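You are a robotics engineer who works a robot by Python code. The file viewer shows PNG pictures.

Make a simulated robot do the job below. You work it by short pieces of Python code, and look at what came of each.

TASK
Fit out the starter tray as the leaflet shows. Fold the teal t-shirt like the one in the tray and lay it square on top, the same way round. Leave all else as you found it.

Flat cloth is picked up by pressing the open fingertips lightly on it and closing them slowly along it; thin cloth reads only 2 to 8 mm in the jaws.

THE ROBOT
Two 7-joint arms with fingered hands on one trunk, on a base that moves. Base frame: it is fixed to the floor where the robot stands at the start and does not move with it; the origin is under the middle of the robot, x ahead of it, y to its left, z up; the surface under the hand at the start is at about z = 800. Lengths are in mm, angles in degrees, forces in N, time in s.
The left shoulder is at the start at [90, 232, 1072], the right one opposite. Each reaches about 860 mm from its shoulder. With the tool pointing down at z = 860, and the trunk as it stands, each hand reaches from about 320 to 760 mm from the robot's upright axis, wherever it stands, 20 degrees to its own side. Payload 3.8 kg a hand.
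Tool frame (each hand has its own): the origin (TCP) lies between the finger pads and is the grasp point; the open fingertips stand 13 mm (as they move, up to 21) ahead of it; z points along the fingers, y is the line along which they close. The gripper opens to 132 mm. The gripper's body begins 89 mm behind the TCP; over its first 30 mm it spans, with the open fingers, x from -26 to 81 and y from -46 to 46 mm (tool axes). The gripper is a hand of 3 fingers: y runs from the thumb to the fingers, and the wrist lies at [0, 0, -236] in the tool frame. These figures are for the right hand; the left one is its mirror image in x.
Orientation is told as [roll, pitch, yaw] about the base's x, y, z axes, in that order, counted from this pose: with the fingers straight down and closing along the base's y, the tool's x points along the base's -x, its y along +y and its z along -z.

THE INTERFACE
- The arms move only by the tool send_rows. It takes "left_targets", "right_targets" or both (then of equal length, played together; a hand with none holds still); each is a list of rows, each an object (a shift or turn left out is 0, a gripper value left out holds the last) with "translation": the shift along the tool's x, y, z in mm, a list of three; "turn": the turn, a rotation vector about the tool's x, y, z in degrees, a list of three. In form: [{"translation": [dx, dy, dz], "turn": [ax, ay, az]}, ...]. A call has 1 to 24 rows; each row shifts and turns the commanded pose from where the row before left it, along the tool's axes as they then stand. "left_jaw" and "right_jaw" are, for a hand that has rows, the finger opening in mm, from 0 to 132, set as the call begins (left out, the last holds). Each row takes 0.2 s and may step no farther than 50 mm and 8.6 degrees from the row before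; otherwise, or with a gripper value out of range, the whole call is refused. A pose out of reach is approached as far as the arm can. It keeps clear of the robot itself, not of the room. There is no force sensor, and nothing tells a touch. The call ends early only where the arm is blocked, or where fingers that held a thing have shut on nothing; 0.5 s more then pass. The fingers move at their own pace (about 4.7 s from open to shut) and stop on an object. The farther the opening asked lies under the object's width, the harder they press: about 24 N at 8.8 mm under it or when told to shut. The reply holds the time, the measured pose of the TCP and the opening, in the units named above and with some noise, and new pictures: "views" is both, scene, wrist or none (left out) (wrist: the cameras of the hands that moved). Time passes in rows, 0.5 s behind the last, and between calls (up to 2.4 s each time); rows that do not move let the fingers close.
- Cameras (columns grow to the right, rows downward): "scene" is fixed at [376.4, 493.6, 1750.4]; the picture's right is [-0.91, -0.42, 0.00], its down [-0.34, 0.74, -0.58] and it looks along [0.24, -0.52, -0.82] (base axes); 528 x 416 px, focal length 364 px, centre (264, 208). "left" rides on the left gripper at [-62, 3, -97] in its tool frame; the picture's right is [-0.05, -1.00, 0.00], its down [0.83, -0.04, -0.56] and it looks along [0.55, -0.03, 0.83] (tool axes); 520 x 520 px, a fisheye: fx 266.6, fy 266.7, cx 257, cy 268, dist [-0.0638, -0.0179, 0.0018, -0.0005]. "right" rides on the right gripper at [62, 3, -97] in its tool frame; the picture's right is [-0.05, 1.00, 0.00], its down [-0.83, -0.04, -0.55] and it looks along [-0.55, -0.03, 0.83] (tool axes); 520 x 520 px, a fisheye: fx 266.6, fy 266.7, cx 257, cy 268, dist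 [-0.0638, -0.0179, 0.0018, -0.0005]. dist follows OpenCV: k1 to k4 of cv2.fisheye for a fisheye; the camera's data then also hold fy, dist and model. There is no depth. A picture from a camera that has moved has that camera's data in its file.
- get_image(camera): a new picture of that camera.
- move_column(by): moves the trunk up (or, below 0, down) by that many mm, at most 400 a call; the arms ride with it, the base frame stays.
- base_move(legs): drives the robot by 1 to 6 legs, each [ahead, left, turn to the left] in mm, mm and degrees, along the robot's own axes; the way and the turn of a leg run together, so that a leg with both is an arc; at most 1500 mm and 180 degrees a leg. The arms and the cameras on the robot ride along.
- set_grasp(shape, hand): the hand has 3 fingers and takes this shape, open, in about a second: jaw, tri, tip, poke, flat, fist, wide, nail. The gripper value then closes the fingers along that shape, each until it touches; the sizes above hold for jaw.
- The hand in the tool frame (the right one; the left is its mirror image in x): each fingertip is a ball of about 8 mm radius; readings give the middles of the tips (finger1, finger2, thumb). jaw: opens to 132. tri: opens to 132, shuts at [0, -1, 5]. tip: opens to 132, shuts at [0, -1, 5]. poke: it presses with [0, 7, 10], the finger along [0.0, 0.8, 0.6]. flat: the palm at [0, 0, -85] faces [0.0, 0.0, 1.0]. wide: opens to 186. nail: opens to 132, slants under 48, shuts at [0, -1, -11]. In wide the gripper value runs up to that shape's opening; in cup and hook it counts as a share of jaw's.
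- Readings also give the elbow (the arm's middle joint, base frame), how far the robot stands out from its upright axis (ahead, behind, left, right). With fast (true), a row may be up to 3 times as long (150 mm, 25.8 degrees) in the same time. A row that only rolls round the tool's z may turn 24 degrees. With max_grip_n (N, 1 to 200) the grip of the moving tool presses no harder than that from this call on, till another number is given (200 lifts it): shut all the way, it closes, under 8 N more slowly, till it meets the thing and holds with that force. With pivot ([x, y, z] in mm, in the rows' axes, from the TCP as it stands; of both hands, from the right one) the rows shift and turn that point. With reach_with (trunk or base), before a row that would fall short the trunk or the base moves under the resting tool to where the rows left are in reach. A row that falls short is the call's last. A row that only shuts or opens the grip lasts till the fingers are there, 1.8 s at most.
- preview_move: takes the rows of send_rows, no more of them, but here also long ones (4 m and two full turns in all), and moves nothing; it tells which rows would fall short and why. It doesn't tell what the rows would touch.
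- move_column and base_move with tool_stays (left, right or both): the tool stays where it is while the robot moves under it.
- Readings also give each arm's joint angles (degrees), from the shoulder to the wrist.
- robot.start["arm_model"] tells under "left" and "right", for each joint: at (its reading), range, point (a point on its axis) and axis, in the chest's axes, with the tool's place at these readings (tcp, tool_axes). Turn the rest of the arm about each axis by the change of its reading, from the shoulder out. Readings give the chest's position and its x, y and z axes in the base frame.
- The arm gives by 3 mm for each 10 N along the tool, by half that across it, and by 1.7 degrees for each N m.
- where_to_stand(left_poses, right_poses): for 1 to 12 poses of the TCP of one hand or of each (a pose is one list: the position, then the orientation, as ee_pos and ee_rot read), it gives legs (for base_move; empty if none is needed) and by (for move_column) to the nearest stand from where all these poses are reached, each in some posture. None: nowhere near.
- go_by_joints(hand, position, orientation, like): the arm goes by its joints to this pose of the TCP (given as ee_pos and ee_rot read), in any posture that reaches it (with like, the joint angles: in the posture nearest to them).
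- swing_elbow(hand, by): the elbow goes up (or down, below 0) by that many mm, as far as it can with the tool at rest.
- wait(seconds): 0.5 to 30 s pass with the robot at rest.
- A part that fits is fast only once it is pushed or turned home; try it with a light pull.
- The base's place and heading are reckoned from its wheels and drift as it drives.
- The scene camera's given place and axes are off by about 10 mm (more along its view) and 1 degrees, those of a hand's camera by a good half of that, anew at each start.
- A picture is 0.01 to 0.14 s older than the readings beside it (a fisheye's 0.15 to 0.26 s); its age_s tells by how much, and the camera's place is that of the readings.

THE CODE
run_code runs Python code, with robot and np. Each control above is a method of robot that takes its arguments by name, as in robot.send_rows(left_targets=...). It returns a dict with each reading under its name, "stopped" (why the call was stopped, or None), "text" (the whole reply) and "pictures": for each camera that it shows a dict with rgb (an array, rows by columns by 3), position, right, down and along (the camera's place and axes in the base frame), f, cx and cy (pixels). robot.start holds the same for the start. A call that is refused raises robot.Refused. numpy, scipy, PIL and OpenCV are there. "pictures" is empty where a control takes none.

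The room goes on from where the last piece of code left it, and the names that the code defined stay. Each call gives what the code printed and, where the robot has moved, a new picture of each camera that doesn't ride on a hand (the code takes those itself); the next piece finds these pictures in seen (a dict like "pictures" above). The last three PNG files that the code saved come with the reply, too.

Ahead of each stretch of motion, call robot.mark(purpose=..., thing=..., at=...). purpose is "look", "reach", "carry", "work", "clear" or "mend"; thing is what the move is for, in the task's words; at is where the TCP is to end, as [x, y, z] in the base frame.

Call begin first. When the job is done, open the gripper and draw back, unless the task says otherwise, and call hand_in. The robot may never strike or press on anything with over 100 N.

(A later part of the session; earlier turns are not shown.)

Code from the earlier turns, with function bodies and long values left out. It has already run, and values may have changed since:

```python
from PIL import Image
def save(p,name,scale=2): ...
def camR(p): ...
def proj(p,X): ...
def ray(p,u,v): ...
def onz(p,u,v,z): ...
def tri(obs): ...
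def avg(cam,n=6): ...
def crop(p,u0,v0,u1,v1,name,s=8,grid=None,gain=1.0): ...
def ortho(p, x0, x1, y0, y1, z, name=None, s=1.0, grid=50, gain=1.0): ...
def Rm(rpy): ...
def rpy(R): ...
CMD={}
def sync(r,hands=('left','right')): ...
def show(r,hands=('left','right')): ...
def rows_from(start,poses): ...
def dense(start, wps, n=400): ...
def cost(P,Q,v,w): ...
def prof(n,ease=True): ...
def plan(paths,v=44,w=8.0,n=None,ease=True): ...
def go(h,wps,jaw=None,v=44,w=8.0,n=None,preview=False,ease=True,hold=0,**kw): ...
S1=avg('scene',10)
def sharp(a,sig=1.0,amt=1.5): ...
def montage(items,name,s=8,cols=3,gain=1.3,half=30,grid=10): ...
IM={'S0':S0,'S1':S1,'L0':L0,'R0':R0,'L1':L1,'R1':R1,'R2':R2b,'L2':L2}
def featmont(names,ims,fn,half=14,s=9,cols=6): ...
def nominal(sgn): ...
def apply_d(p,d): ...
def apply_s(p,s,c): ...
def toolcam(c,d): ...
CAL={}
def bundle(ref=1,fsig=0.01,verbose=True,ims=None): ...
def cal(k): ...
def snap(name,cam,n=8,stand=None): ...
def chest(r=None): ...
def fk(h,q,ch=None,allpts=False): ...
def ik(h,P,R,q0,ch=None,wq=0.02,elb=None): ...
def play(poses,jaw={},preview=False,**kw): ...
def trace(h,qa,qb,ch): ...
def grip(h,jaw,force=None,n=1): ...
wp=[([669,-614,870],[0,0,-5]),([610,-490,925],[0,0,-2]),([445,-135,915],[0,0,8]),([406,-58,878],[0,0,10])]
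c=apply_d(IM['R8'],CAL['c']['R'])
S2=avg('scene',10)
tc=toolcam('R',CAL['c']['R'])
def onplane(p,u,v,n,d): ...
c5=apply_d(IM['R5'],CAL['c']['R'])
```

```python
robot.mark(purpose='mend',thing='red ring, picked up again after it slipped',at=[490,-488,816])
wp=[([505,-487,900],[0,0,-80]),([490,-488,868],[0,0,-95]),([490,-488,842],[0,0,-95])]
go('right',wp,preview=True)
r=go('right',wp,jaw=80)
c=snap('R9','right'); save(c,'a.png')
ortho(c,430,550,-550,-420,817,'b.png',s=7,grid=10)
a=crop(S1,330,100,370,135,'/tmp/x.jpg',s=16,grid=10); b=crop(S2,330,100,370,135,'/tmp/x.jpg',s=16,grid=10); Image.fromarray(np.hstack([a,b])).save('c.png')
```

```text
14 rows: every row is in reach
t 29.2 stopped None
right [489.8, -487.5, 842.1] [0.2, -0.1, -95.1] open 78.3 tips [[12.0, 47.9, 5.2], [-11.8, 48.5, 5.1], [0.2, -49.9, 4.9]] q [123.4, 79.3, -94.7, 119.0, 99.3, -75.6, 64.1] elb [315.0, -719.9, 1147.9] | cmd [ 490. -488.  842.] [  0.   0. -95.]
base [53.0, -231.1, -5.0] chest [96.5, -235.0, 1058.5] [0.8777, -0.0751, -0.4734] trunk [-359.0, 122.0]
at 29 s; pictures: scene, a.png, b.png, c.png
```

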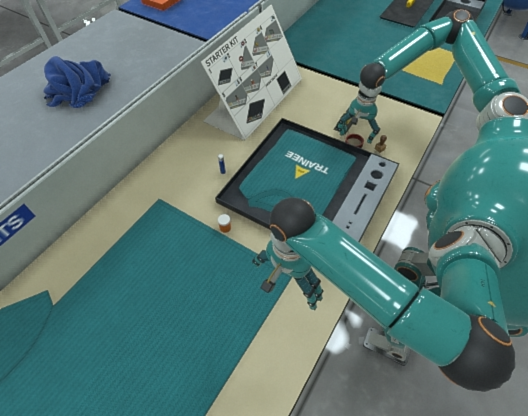

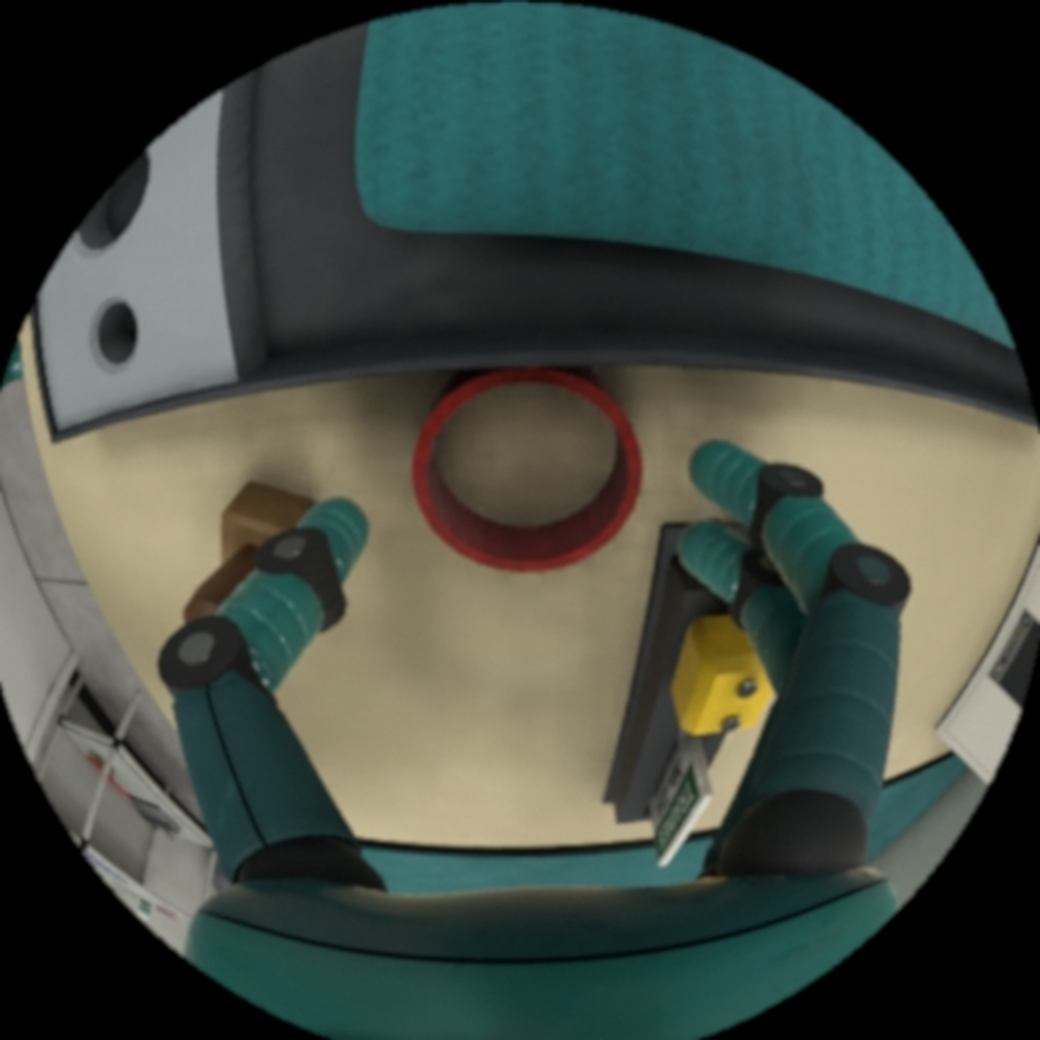

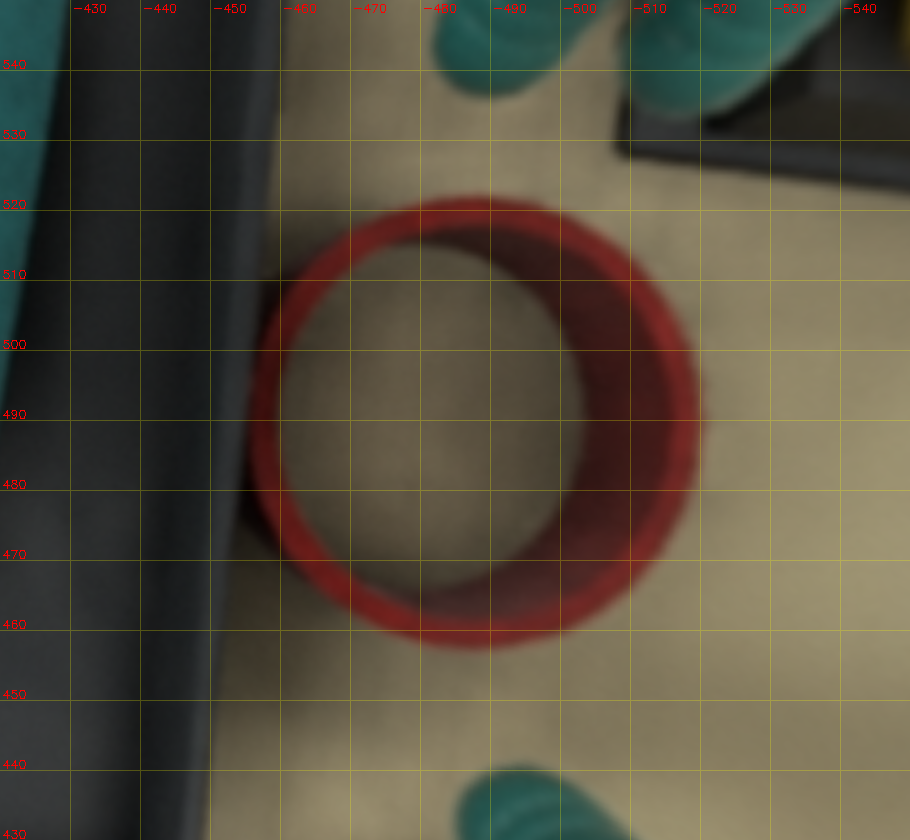

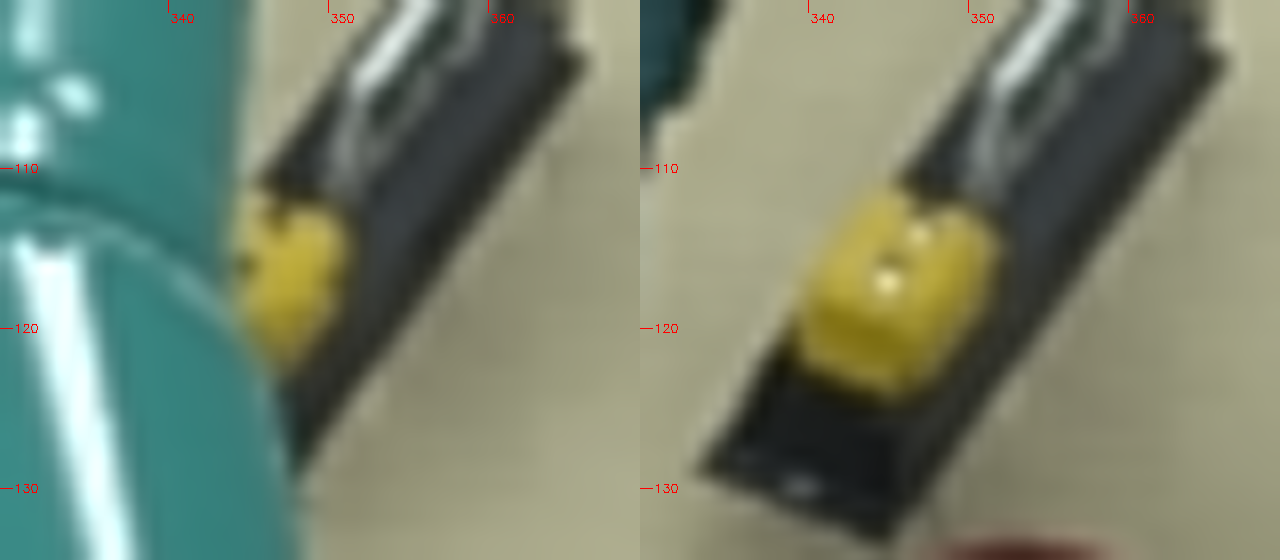

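```python
r=go('right',[([489.9,-488.4,816.5],[0,0,-95])],v=9)
r=grip('right',0,6,n=1)
r=robot.get_image(camera='right'); 
c=snap('R10','right'); save(c,'a.png')
```

```text
t 30.1 stopped None
right [490.1, -488.2, 816.3] [0.2, -0.1, -95.0] open 78.3 tips [[12.0, 47.9, 5.2], [-11.8, 48.5, 5.1], [0.2, -49.9, 4.9]] q [120.4, 78.3, -95.7, 118.9, 96.3, -72.9, 64.8] elb [320.2, -718.9, 1137.1] | cmd [ 489.9 -488.4  816.5] [  0.   0. -95.]
base [53.0, -231.1, -5.0] chest [96.5, -235.0, 1058.5] [0.8776, -0.0751, -0.4734] trunk [-359.0, 122.0]
t 31.8 stopped None
right [490.1, -488.4, 816.6] [0.2, -0.1, -95.0] open 57.0 tips [[11.9, 37.8, 4.8], [-11.6, 36.0, 4.7], [-0.4, -37.4, 3.6]] q [120.5, 78.3, -95.7, 118.9, 96.3, -73.0, 64.8] elb [320.2, -718.9, 1137.1] | cmd [ 489.9 -488.4  816.5] [  0.   0. -95.]
base [53.0, -231.1, -5.0] chest [96.5, -235.0, 1058.5] [0.8776, -0.0751, -0.4734] trunk [-359.0, 122.0]
at 32 s; pictures: scene, a.png
```

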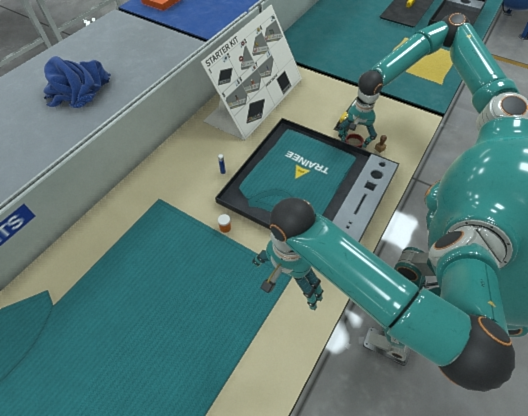

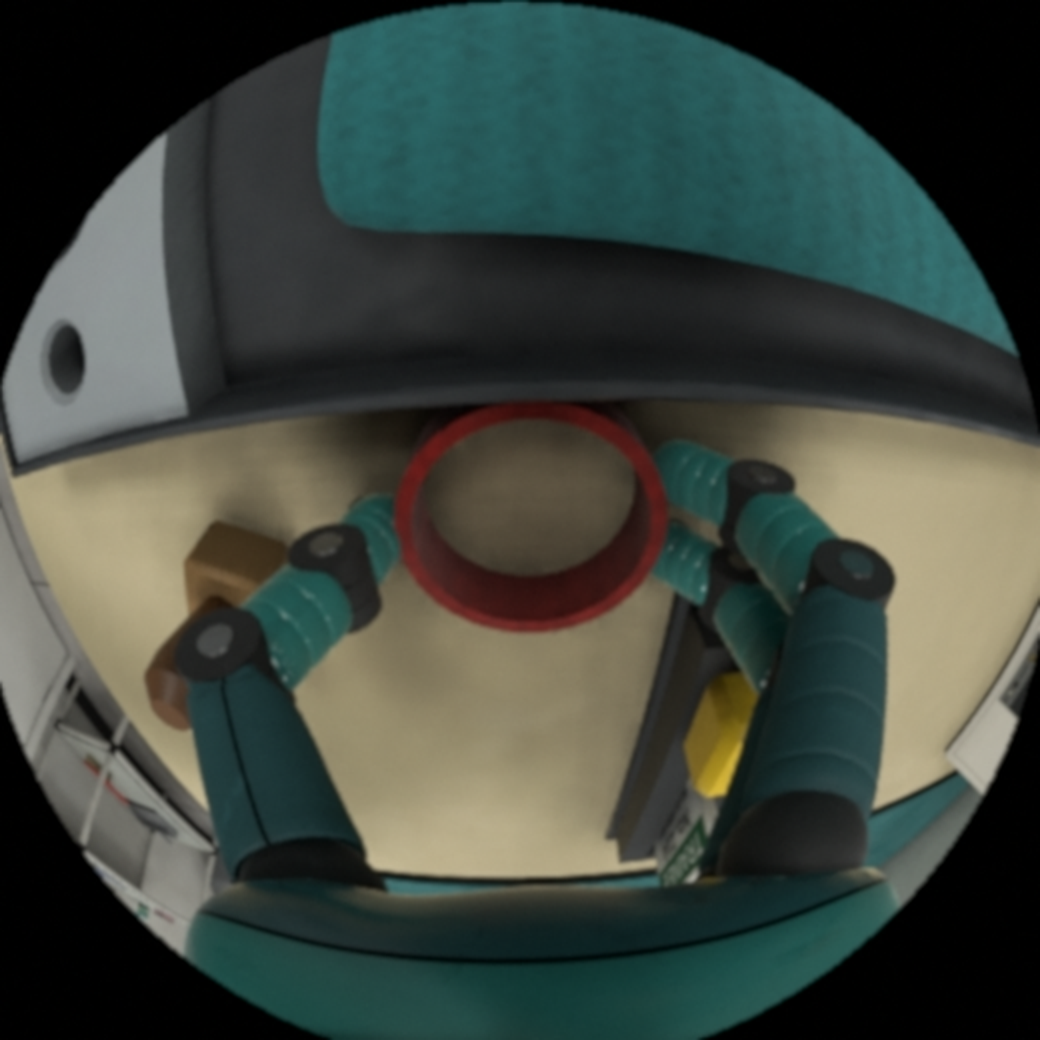

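```python
robot.mark(purpose='carry',thing='red ring onto the peg of the tray',at=[406,-57,840])
r=go('right',[([489.9,-489.5,856],[0,0,-95])],v=10,max_grip_n=4)
c=snap('R11','right'); 
a=crop(IM['R10'],170,180,370,340,'/tmp/x.jpg',s=4,grid=10,gain=1.4); b=crop(IM['R11'],170,180,370,340,'/tmp/x.jpg',s=4,grid=10,gain=1.4); Image.fromarray(np.hstack([a,b])).save('a.png')
```

```text
t 33.2 stopped None
right [489.5, -489.5, 856.5] [0.3, -0.1, -95.0] open 57.3 tips [[12.0, 38.0, 5.5], [-12.1, 36.6, 4.8], [0.0, -38.0, 3.4]] q [123.8, 80.3, -92.7, 118.9, 100.7, -77.7, 63.4] elb [310.0, -722.2, 1150.9] | cmd [ 489.9 -489.5  856. ] [  0.   0. -95.]
base [53.0, -231.1, -5.0] chest [96.5, -235.1, 1058.5] [0.8776, -0.0751, -0.4734] trunk [-359.0, 122.0]
at 33 s; pictures: scene, a.png
```

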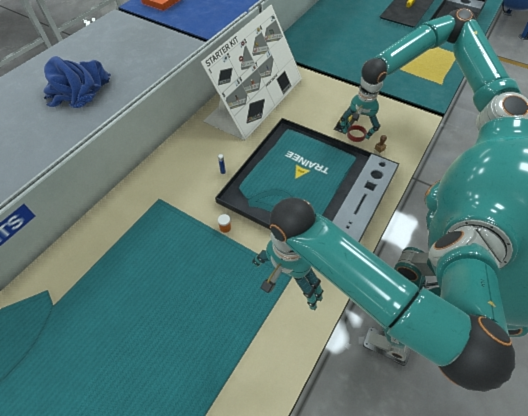

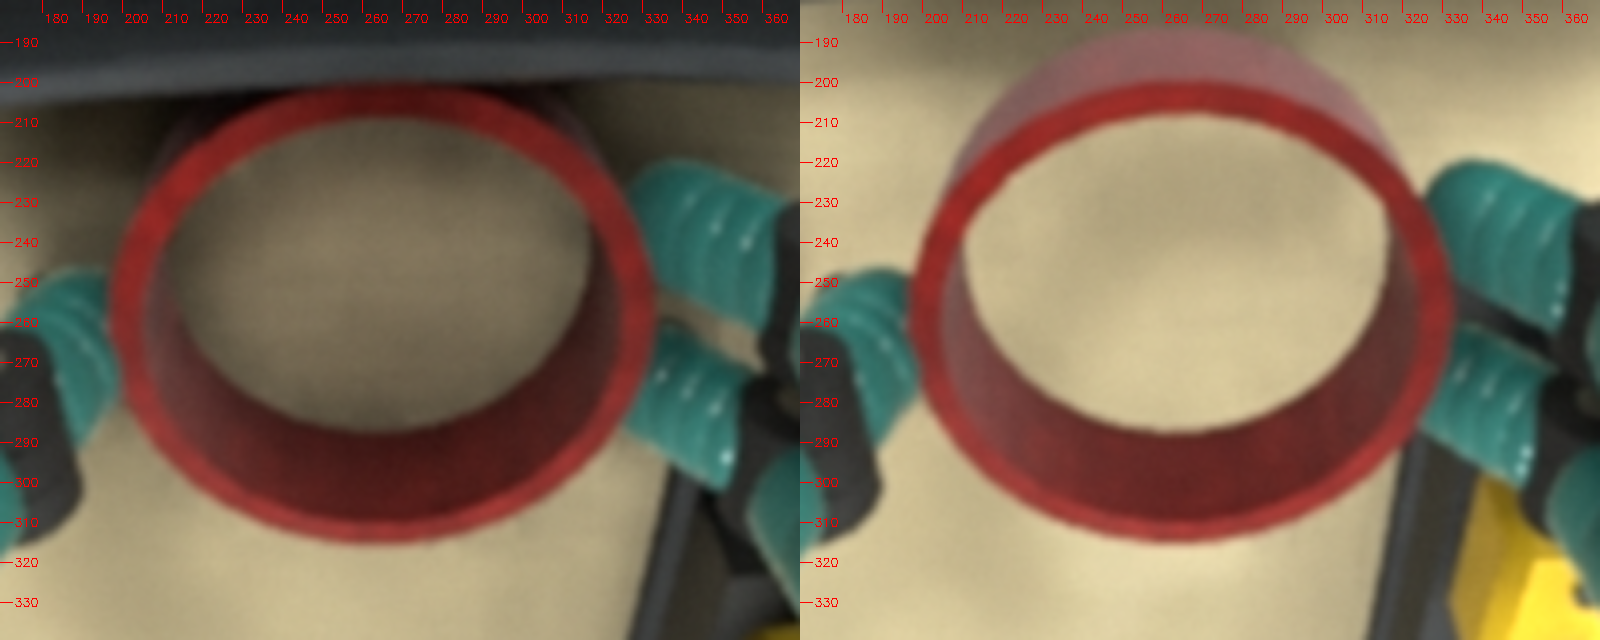

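```python
wp=[([480,-420,878],[0,0,-92]),([430,-160,880],[0,0,-72]),([406,-58,875],[0,0,-65])]
go('right',wp,v=36,preview=True)
r=go('right',wp,v=36)
c=snap('R12','right'); save(c,'a.png')
ortho(c,350,460,-170,10,823,'b.png',s=7,grid=10)
ortho(c,350,460,-120,10,844,'c.png',s=7,grid=10)
```

```text
14 rows: every row is in reach
t 36.5 stopped None
right [405.3, -57.4, 875.2] [-0.1, 0.1, -65.3] open 57.3 tips [[12.0, 38.0, 5.5], [-12.1, 36.6, 4.8], [0.0, -38.0, 3.4]] q [138.2, 9.1, -83.7, 83.4, 107.2, -80.4, 72.2] elb [413.0, -354.0, 1152.1] | cmd [406. -58. 875.] [  0.   0. -65.]
base [53.0, -231.1, -5.0] chest [96.5, -235.1, 1057.5] [0.8768, -0.075, -0.475] trunk [-359.0, 122.0]
at 36 s; pictures: scene, a.png, b.png, c.png
```

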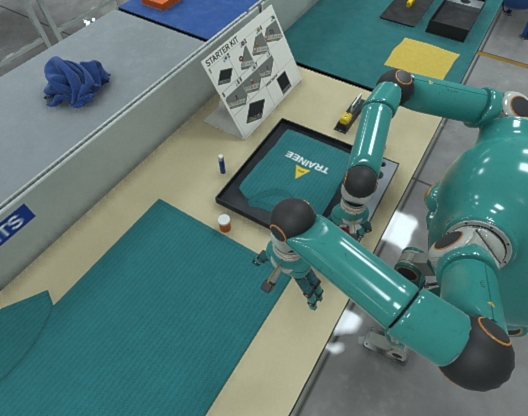

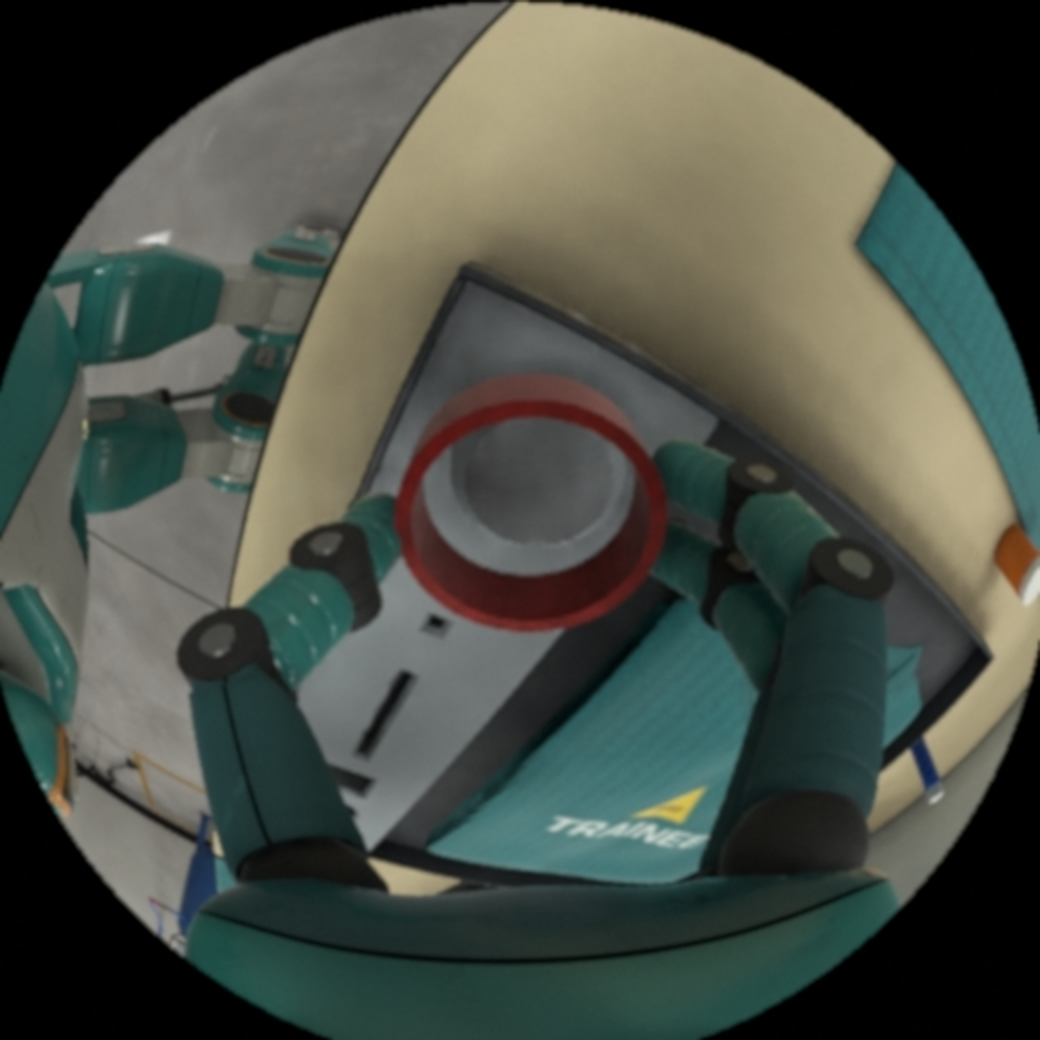

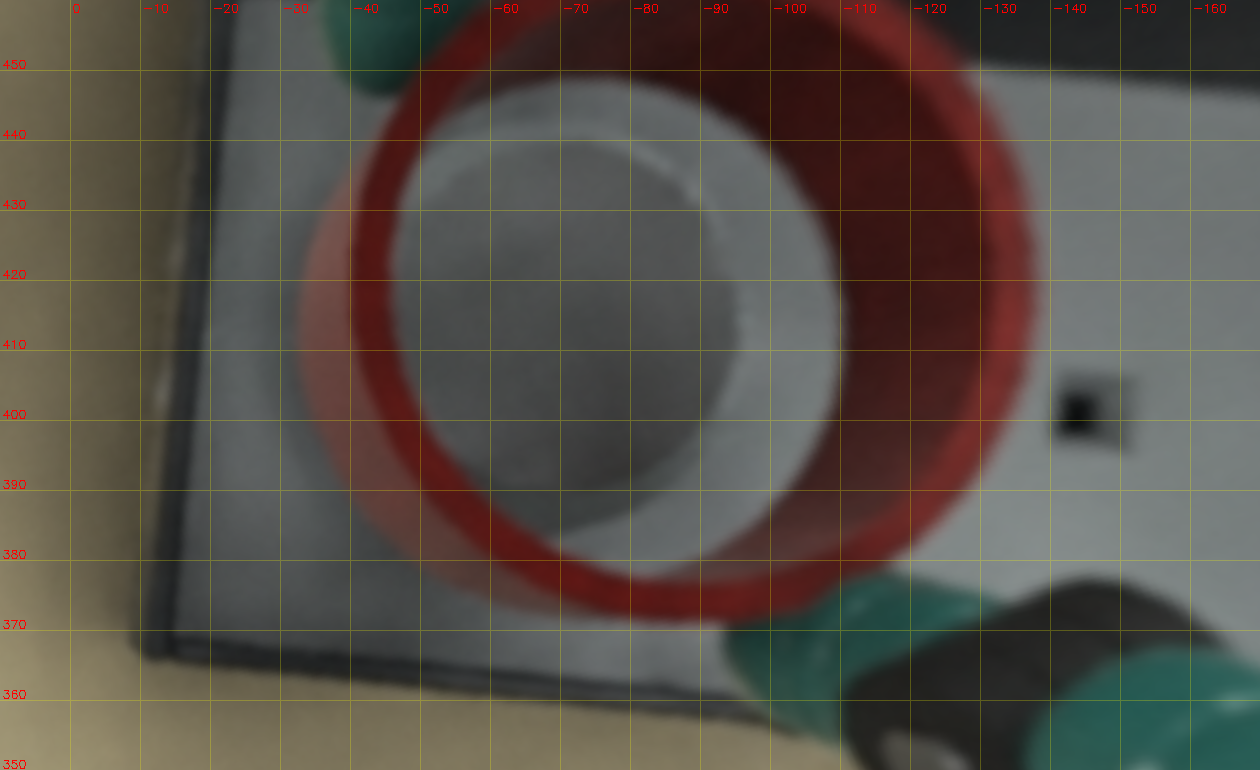

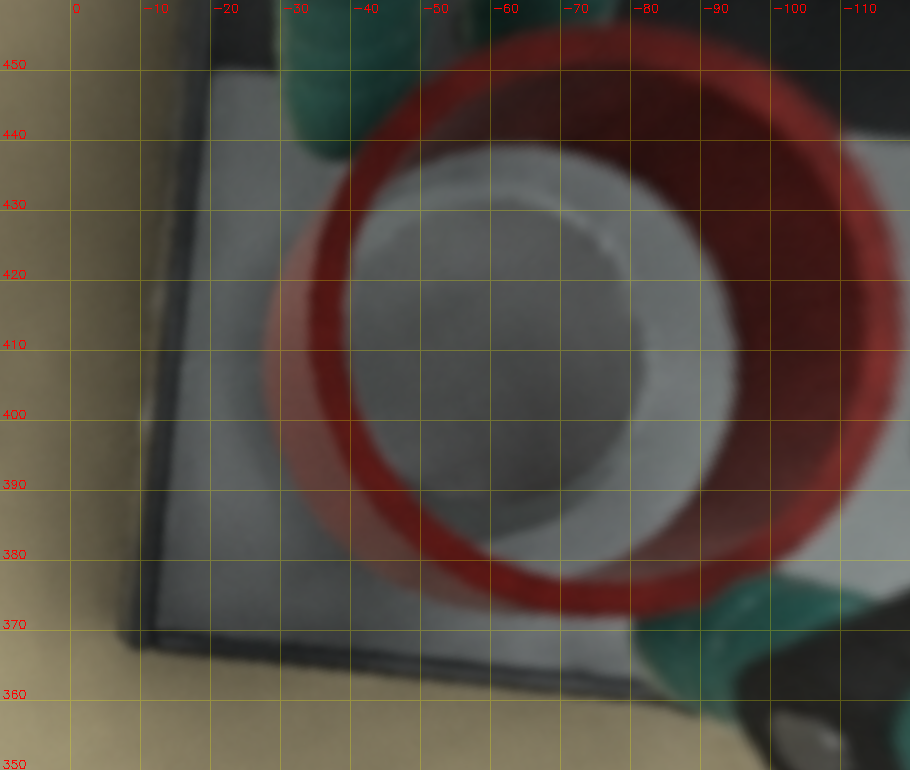

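```python
def circfit(P):
    P=np.array(P)[:,:2]; A=np.c_[2*P,np.ones(len(P))]; s=np.linalg.lstsq(A,(P**2).sum(1),rcond=None)[0]
    return s[:2],np.sqrt(s[2]+s[0]**2+s[1]**2)
top=[(197,256),(333,258),(265,199.5),(265,315.5)]
zt=c['tcp'][2]+3.5
P=[onz(c,*uv,zt) for uv in top]; cen,rad=circfit(P); print(cen,rad,c['tcp'])
bot=[onz(c,265,186,zt-20),onz(c,265,287.8,zt-20)]; print(np.round(bot,1))
off=cen-c['tcp'][:2]
tgt=CMD['right'][0][:2]+(np.array([409.4,-59.6])-cen); print(tgt)
r=go('right',[([*tgt,864],None),([*tgt,842.5],None)],v=6)
c=snap('R13','right'); save(c,'a.png')
```

```text
[404.71696699 -56.02481713] 31.790549604486305 [405.3 -57.4 875.2]
[[392.8 -26.4 858.7]
 [415.9 -82.3 858.7]]
[410.68303301 -61.57518287]
t 38.3 stopped None
right [410.7, -61.3, 842.5] [0.0, 0.1, -65.3] open 57.3 tips [[12.3, 37.9, 5.7], [-12.1, 36.6, 4.8], [0.0, -38.0, 3.4]] q [135.2, 8.5, -86.8, 83.9, 104.7, -77.2, 72.2] elb [417.9, -355.1, 1137.2] | cmd [410.7 -61.6 842.5] [  0.   0. -65.]
base [53.0, -231.1, -5.0] chest [96.1, -235.0, 1059.2] [0.8781, -0.0752, -0.4725] trunk [-359.0, 122.0]
at 38 s; pictures: scene, a.png
```

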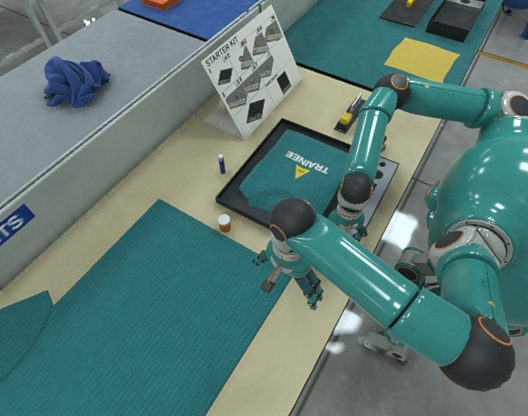

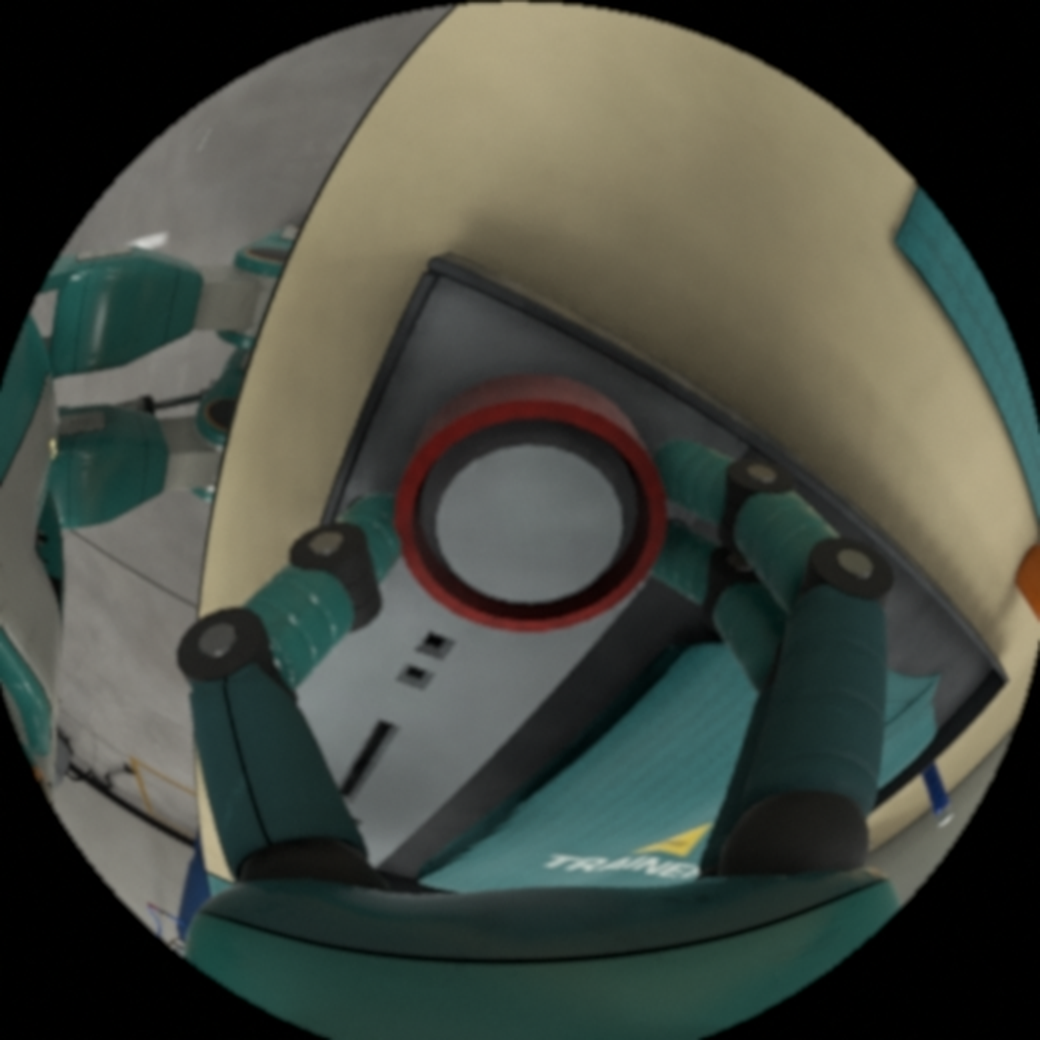

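```python
r=go('right',[([*tgt,838.5],None)],n=2)
c=snap('R14','right')
a=crop(IM['R13'],170,170,370,360,'/tmp/x.jpg',s=4,grid=10,gain=1.6); b=crop(IM['R14'],170,170,370,360,'/tmp/x.jpg',s=4,grid=10,gain=1.6); Image.fromarray(np.hstack([a,b])).save('a.png')
montage([(IM['R12'],218,312),(IM['R13'],214,328),(IM['R14'],214,330),(IM['R12'],234,134),(IM['R13'],219,130),(IM['R14'],219,130)],'b.png',s=12,half=20,gain=1.6,grid=5)
```

```text
t 39.0 stopped None
right [411.0, -61.2, 840.2] [0.1, 0.1, -65.3] open 57.0 tips [[11.6, 36.9, 4.8], [-12.1, 36.6, 4.8], [0.0, -38.0, 3.4]] q [135.0, 8.4, -86.9, 84.0, 104.4, -77.0, 72.3] elb [417.8, -354.9, 1134.9] | cmd [410.7 -61.6 838.5] [  0.   0. -65.]
base [53.0, -231.1, -5.0] chest [95.9, -235.2, 1059.3] [0.8782, -0.0751, -0.4723] trunk [-359.0, 122.0]
at 39 s; pictures: scene, a.png, x.png, b.png
```

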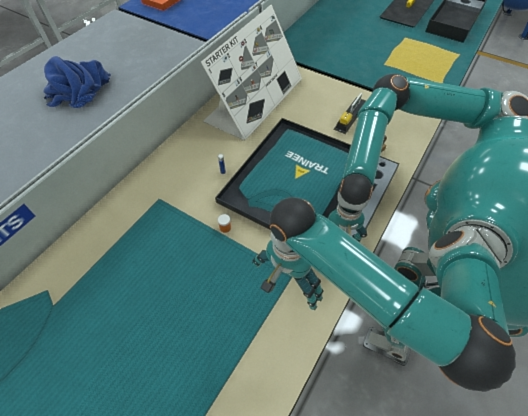

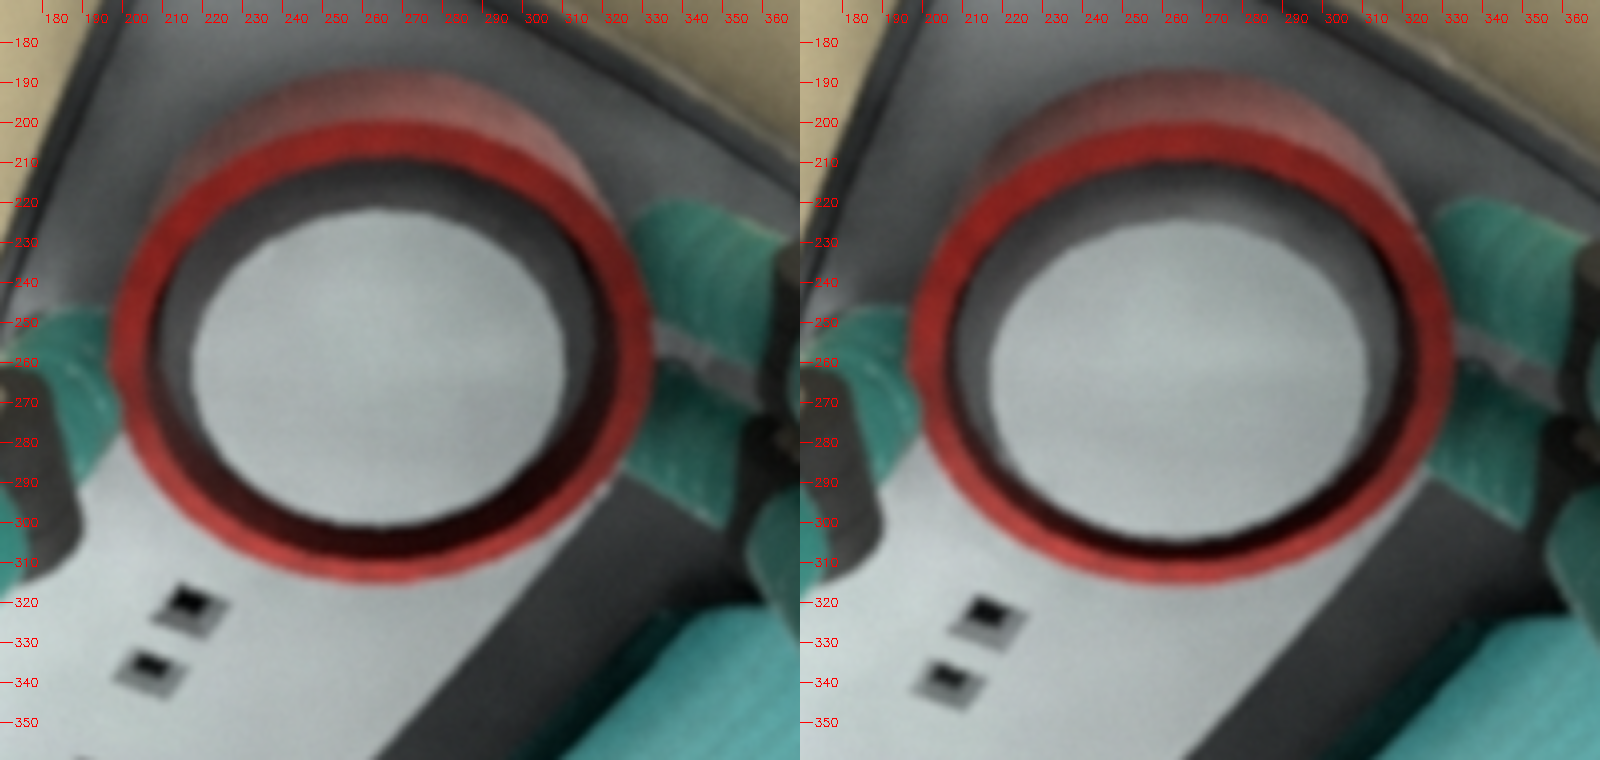

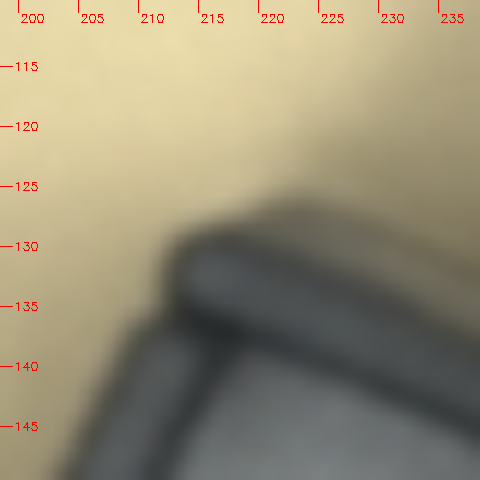

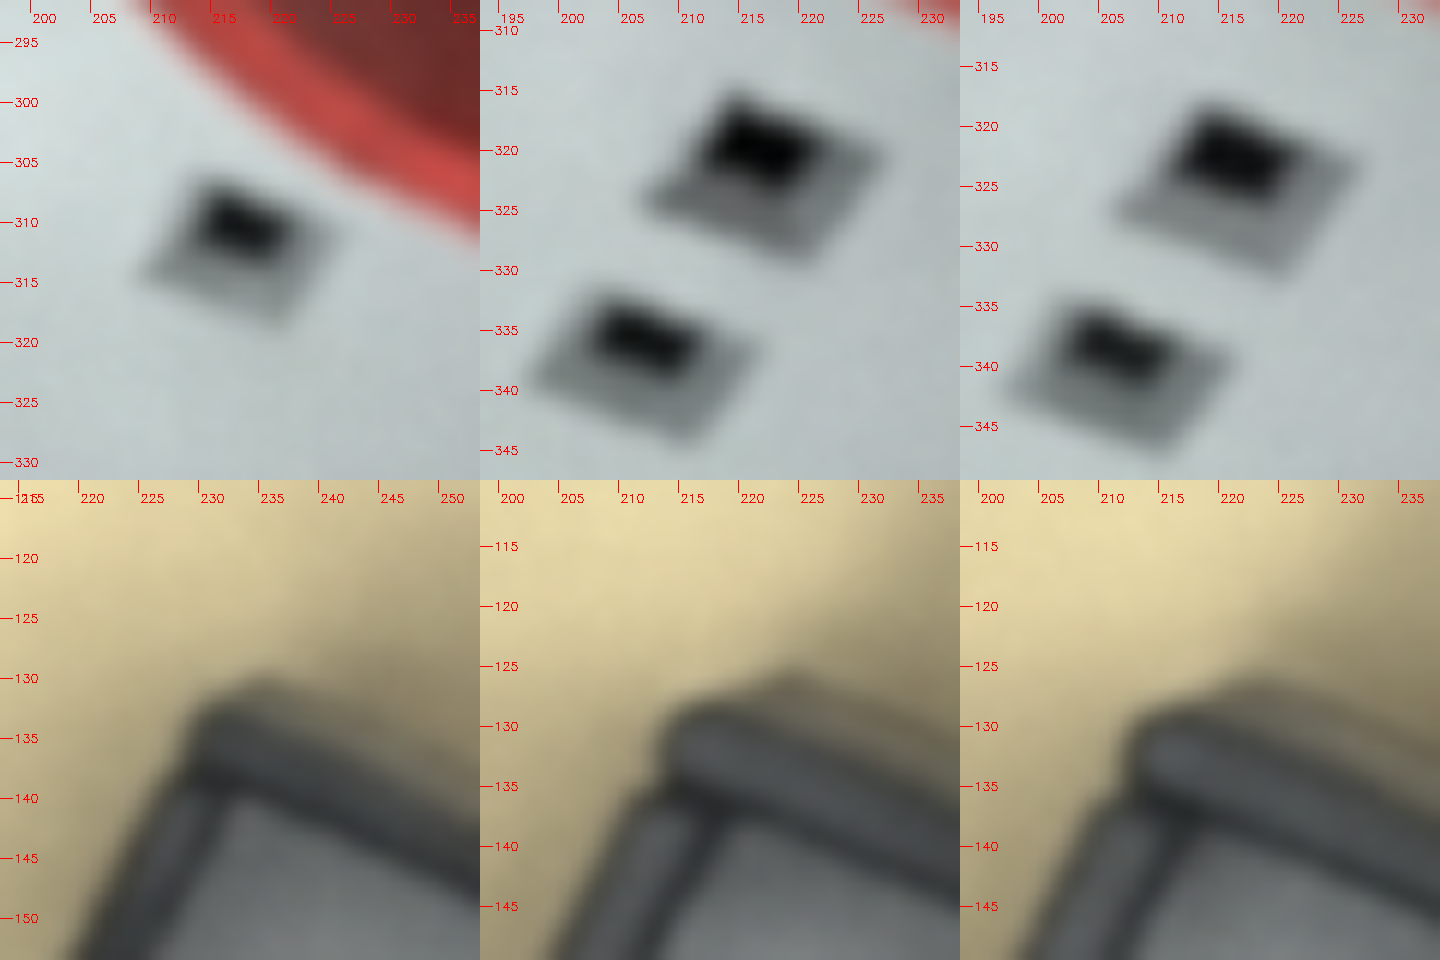

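```python
def cc(k): return apply_d(IM[k],CAL['c'][k[0]])
print(tri([(cc('R12'),217.5,312.6),(cc('R13'),207,338),(cc('R14'),206.7,340.7)]))
c=cc('R14')
for z in (822,823.5,825):
    P=np.array([onz(c,*uv,z) for uv in [(206.7,340.7),(216.6,325.4)]]); print(z,P.round(1),np.linalg.norm(P[0]-P[1]))
# peg top circle in two views
for z in (843,844,845,846,847):
    o=[]
    for k,uvs in (('R13',[(217.3,261),(311,261),(264,221.5),(264,301.5)]),('R14',[(217,264),(311.5,264),(264,224.3),(264,304.6)]),('R12',[(307.3,240),(268,272),(240,260),(295,262.5)])):
        cen,rad=circfit([onz(cc(k),*uv,z) for uv in uvs]); o.append((cen.round(1),round(rad,1)))
    print(z,o)
print(tri([(cc('R12'),232.7,139.3),(cc('R13'),219.8,137.3),(cc('R14'),218.8,137.7)]))
```

```text
(array([ 400.95598139, -143.42940044,  826.05898514]), [array([0.3, 0.2]), array([-0.1,  0. ]), array([-0.2, -0.2])])
822 [[ 401.8 -148.4  822. ]
 [ 404.1 -129.6  822. ]] 18.948705860874696
823.5 [[ 401.5 -146.6  823.5]
 [ 403.9 -128.1  823.5]] 18.72079796012393
825 [[ 401.3 -144.8  825. ]
 [ 403.6 -126.5  825. ]] 18.492890059373128
843 [(array([410.5, -62. ]), 22.4), (array([410.6, -62.2]), 22.4), (array([409.9, -60.1]), 22.4)]
844 [(array([410.3, -61.4]), 22.2), (array([410.3, -61.5]), 22.2), (array([409.6, -59.6]), 22.3)]
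845 [(array([410. , -60.8]), 22.0), (array([410.1, -60.9]), 22.0), (array([409.4, -59.2]), 22.1)]
846 [(array([409.7, -60.2]), 21.8), (array([409.8, -60.3]), 21.7), (array([409.2, -58.7]), 21.9)]
847 [(array([409.5, -59.6]), 21.6), (array([409.5, -59.7]), 21.5), (array([408.9, -58.2]), 21.8)]
(array([368.80258761, -16.03178355, 817.08398889]), [array([0.4, 1.2]), array([-0.4, -1. ]), array([-0. , -0.5])])
at 39 s; pictures: none, as the robot has not moved
```

```python
robot.mark(purpose='work',thing='red ring, pressed home on the peg',at=[410.7,-61.6,838])
r=go('right',[([*tgt,836.3],None)],n=1,hold=1)
c=snap('R15','right')
r=go('right',[([*tgt,842.3],None)],n=2)
c=snap('R16','right')
a=crop(IM['R15'],170,170,370,360,'/tmp/x.jpg',s=4,grid=10,gain=1.6); b=crop(IM['R16'],170,170,370,360,'/tmp/x.jpg',s=4,grid=10,gain=1.6); Image.fromarray(np.hstack([a,b])).save('a.png')
```

```text
t 39.6 stopped None
right [410.9, -60.9, 838.7] [0.1, 0.2, -65.3] open 57.0 tips [[11.6, 36.9, 4.8], [-12.1, 36.6, 4.8], [0.0, -38.0, 3.4]] q [134.9, 8.4, -87.0, 84.0, 104.3, -76.9, 72.3] elb [417.9, -355.0, 1133.9] | cmd [410.7 -61.6 836.3] [  0.   0. -65.]
base [53.0, -231.1, -5.0] chest [96.0, -235.1, 1059.3] [0.8782, -0.0751, -0.4724] trunk [-359.0, 122.0]
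t 40.2 stopped None
right [410.6, -61.2, 842.2] [0.0, 0.1, -65.3] open 57.0 tips [[11.6, 36.9, 4.8], [-12.1, 36.6, 4.8], [0.0, -38.0, 3.4]] q [135.1, 8.5, -86.6, 83.9, 104.5, -77.3, 72.3] elb [418.0, -354.8, 1136.0] | cmd [410.7 -61.6 842.3] [  0.   0. -65.]
base [53.0, -231.1, -5.0] chest [96.1, -235.0, 1059.2] [0.8781, -0.0751, -0.4726] trunk [-359.0, 122.0]
at 40 s; pictures: scene, a.png
```

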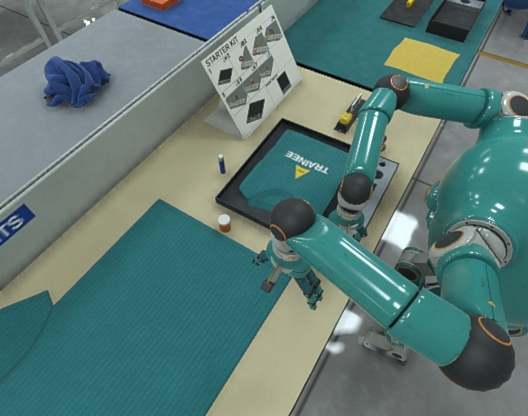

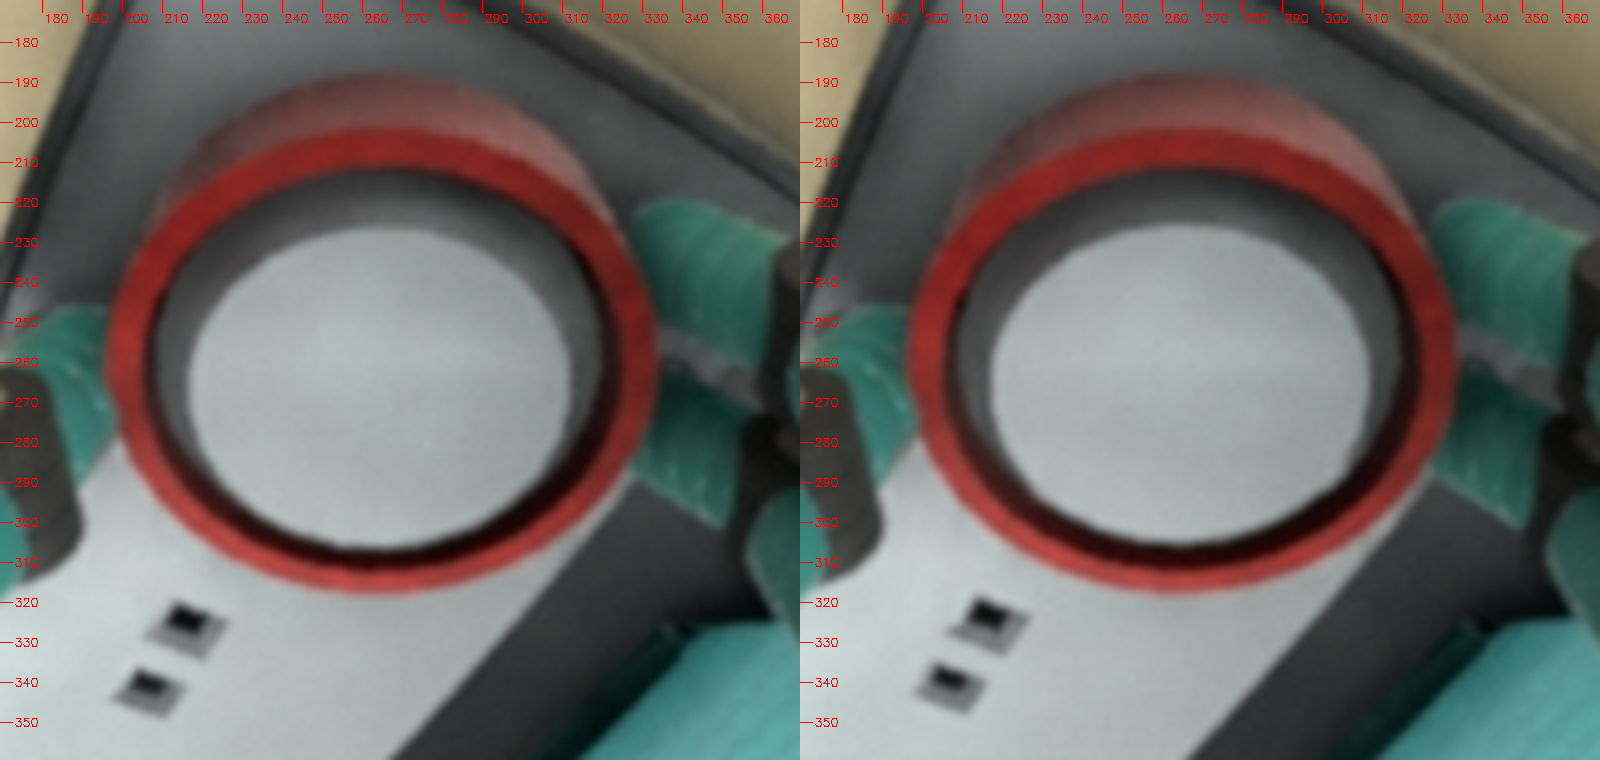

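```python
r=go('right',[([*tgt,846],None)],n=1,hold=1)
c=snap('R17','right')
a=crop(IM['R16'],170,170,370,360,'/tmp/x.jpg',s=4,grid=10,gain=1.6); b=crop(IM['R17'],170,170,370,360,'/tmp/x.jpg',s=4,grid=10,gain=1.6); Image.fromarray(np.hstack([a,b])).save('a.png')
def blob(k,u,v,h=9):
    g=IM[k]['rgb'][v-h:v+h+1,u-h:u+h+1].mean(2); w=np.clip(np.percentile(g,20)*0.6-g,0,None); yy,xx=np.mgrid[-h:h+1,-h:h+1]
    return round(u+(w*xx).sum()/w.sum(),2),round(v+(w*yy).sum()/w.sum(),2)
for k in ['R13','R14','R15','R16','R17']:
    g=IM[k]['rgb'][190:215,258:272].mean(1); gr=np.diff(g[:,1]); i=np.argmin(gr[5:15])+5
    print(k,IM[k]['tcp'][2],blob(k,207,338,8),'ring top v',190.5+(np.arange(i-2,i+3)*gr[i-2:i+3]).sum()/gr[i-2:i+3].sum())
```

```text
t 40.7 stopped None
right [410.4, -61.2, 846.4] [0.0, 0.1, -65.3] open 57.0 tips [[11.6, 36.9, 4.8], [-12.1, 36.6, 4.8], [0.0, -38.0, 3.4]] q [135.4, 8.6, -86.3, 83.9, 104.8, -77.7, 72.2] elb [416.9, -355.0, 1137.9] | cmd [410.7 -61.6 846. ] [  0.   0. -65.]
base [53.0, -231.1, -5.0] chest [96.1, -235.0, 1059.2] [0.8781, -0.0751, -0.4725] trunk [-359.0, 122.0]
R13 842.5 (207.21, 336.02) ring top v 199.68726581108825
R14 840.2 (206.63, 338.73) ring top v 200.3061422741106
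R15 838.7 (206.66, 340.62) ring top v 201.55298560631792
R16 842.2 (206.95, 339.38) ring top v 201.66064977188606
R17 846.4 (207.65, 335.72) ring top v 201.4836118982457
at 41 s; pictures: scene, a.png
```

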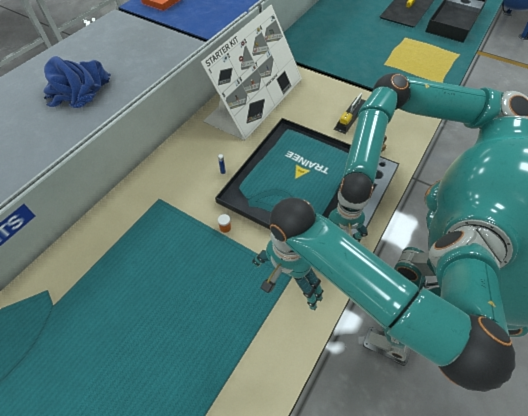

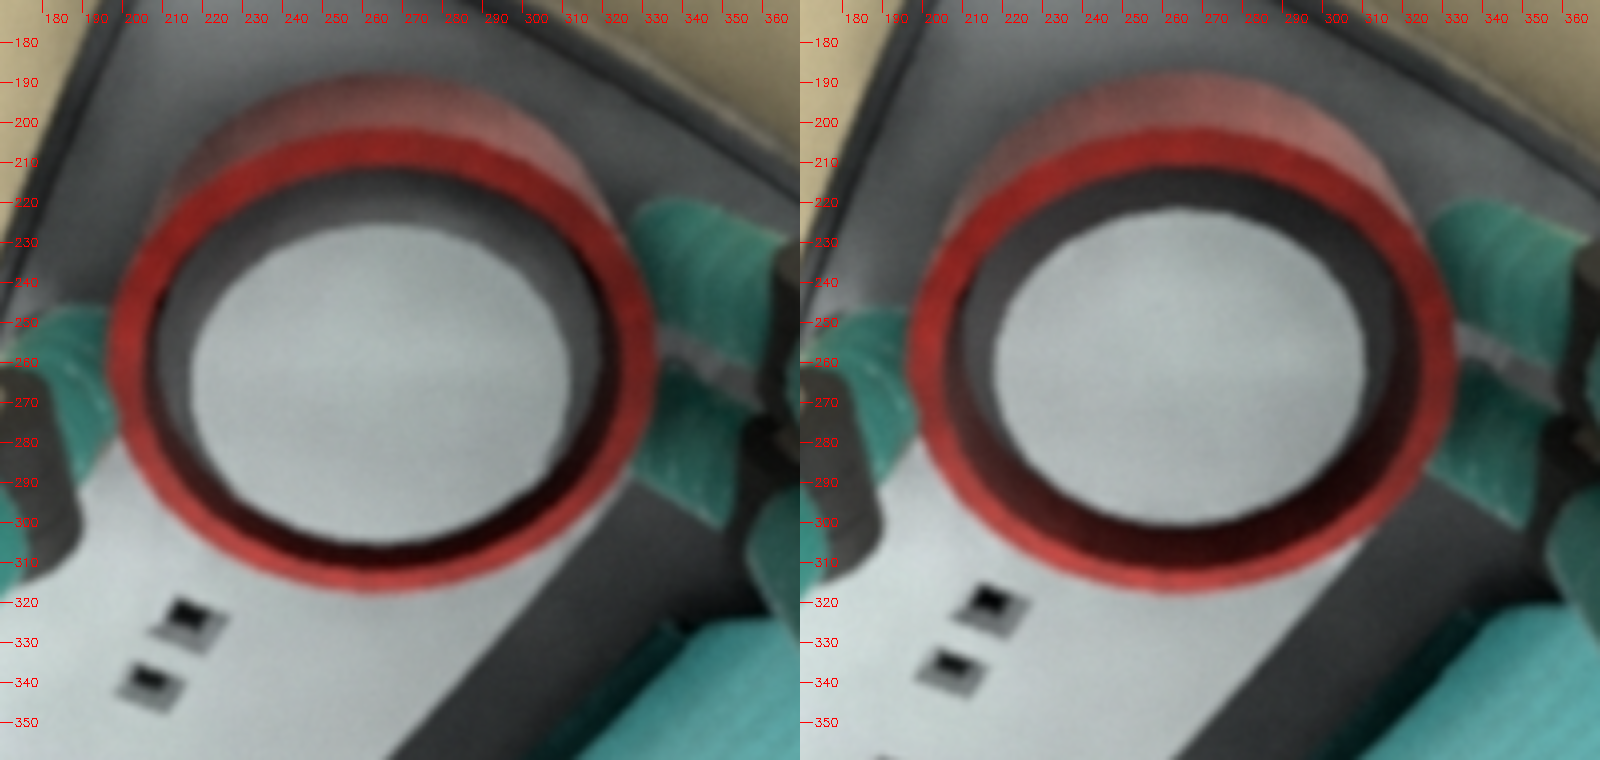

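```python
def ringv(k):
    g=IM[k]['rgb'][190:218,258:272].mean(1); gr=np.diff(g[:,1]); i=np.argmin(gr[5:20])+5
    return round(190.5+(np.arange(i-2,i+3)*gr[i-2:i+3]).sum()/gr[i-2:i+3].sum(),2)
r=go('right',[([*tgt,840],None),([*tgt,832.5],None)],n=5,ease=False,hold=1,max_grip_n=14)
c=snap('R18','right'); print(blob('R18',207,341,8),ringv('R18'))
a=crop(IM['R15'],170,170,370,360,'/tmp/x.jpg',s=4,grid=10,gain=1.6); b=crop(IM['R18'],170,170,370,360,'/tmp/x.jpg',s=4,grid=10,gain=1.6); Image.fromarray(np.hstack([a,b])).save('a.png')
```

```text
t 42.0 stopped None
right [410.9, -61.0, 837.8] [0.3, 0.2, -65.4] open 55.8 tips [[11.6, 36.9, 4.8], [-12.0, 35.6, 5.0], [-0.1, -35.5, 4.8]] q [134.5, 8.3, -86.8, 84.1, 103.8, -77.0, 72.6] elb [418.1, -355.2, 1132.9] | cmd [410.7 -61.6 832.5] [  0.   0. -65.]
base [53.0, -231.1, -5.0] chest [95.6, -235.4, 1059.4] [0.8784, -0.075, -0.472] trunk [-359.0, 122.0]
(206.37, 341.73) 202.68
at 42 s; pictures: scene, a.png
```

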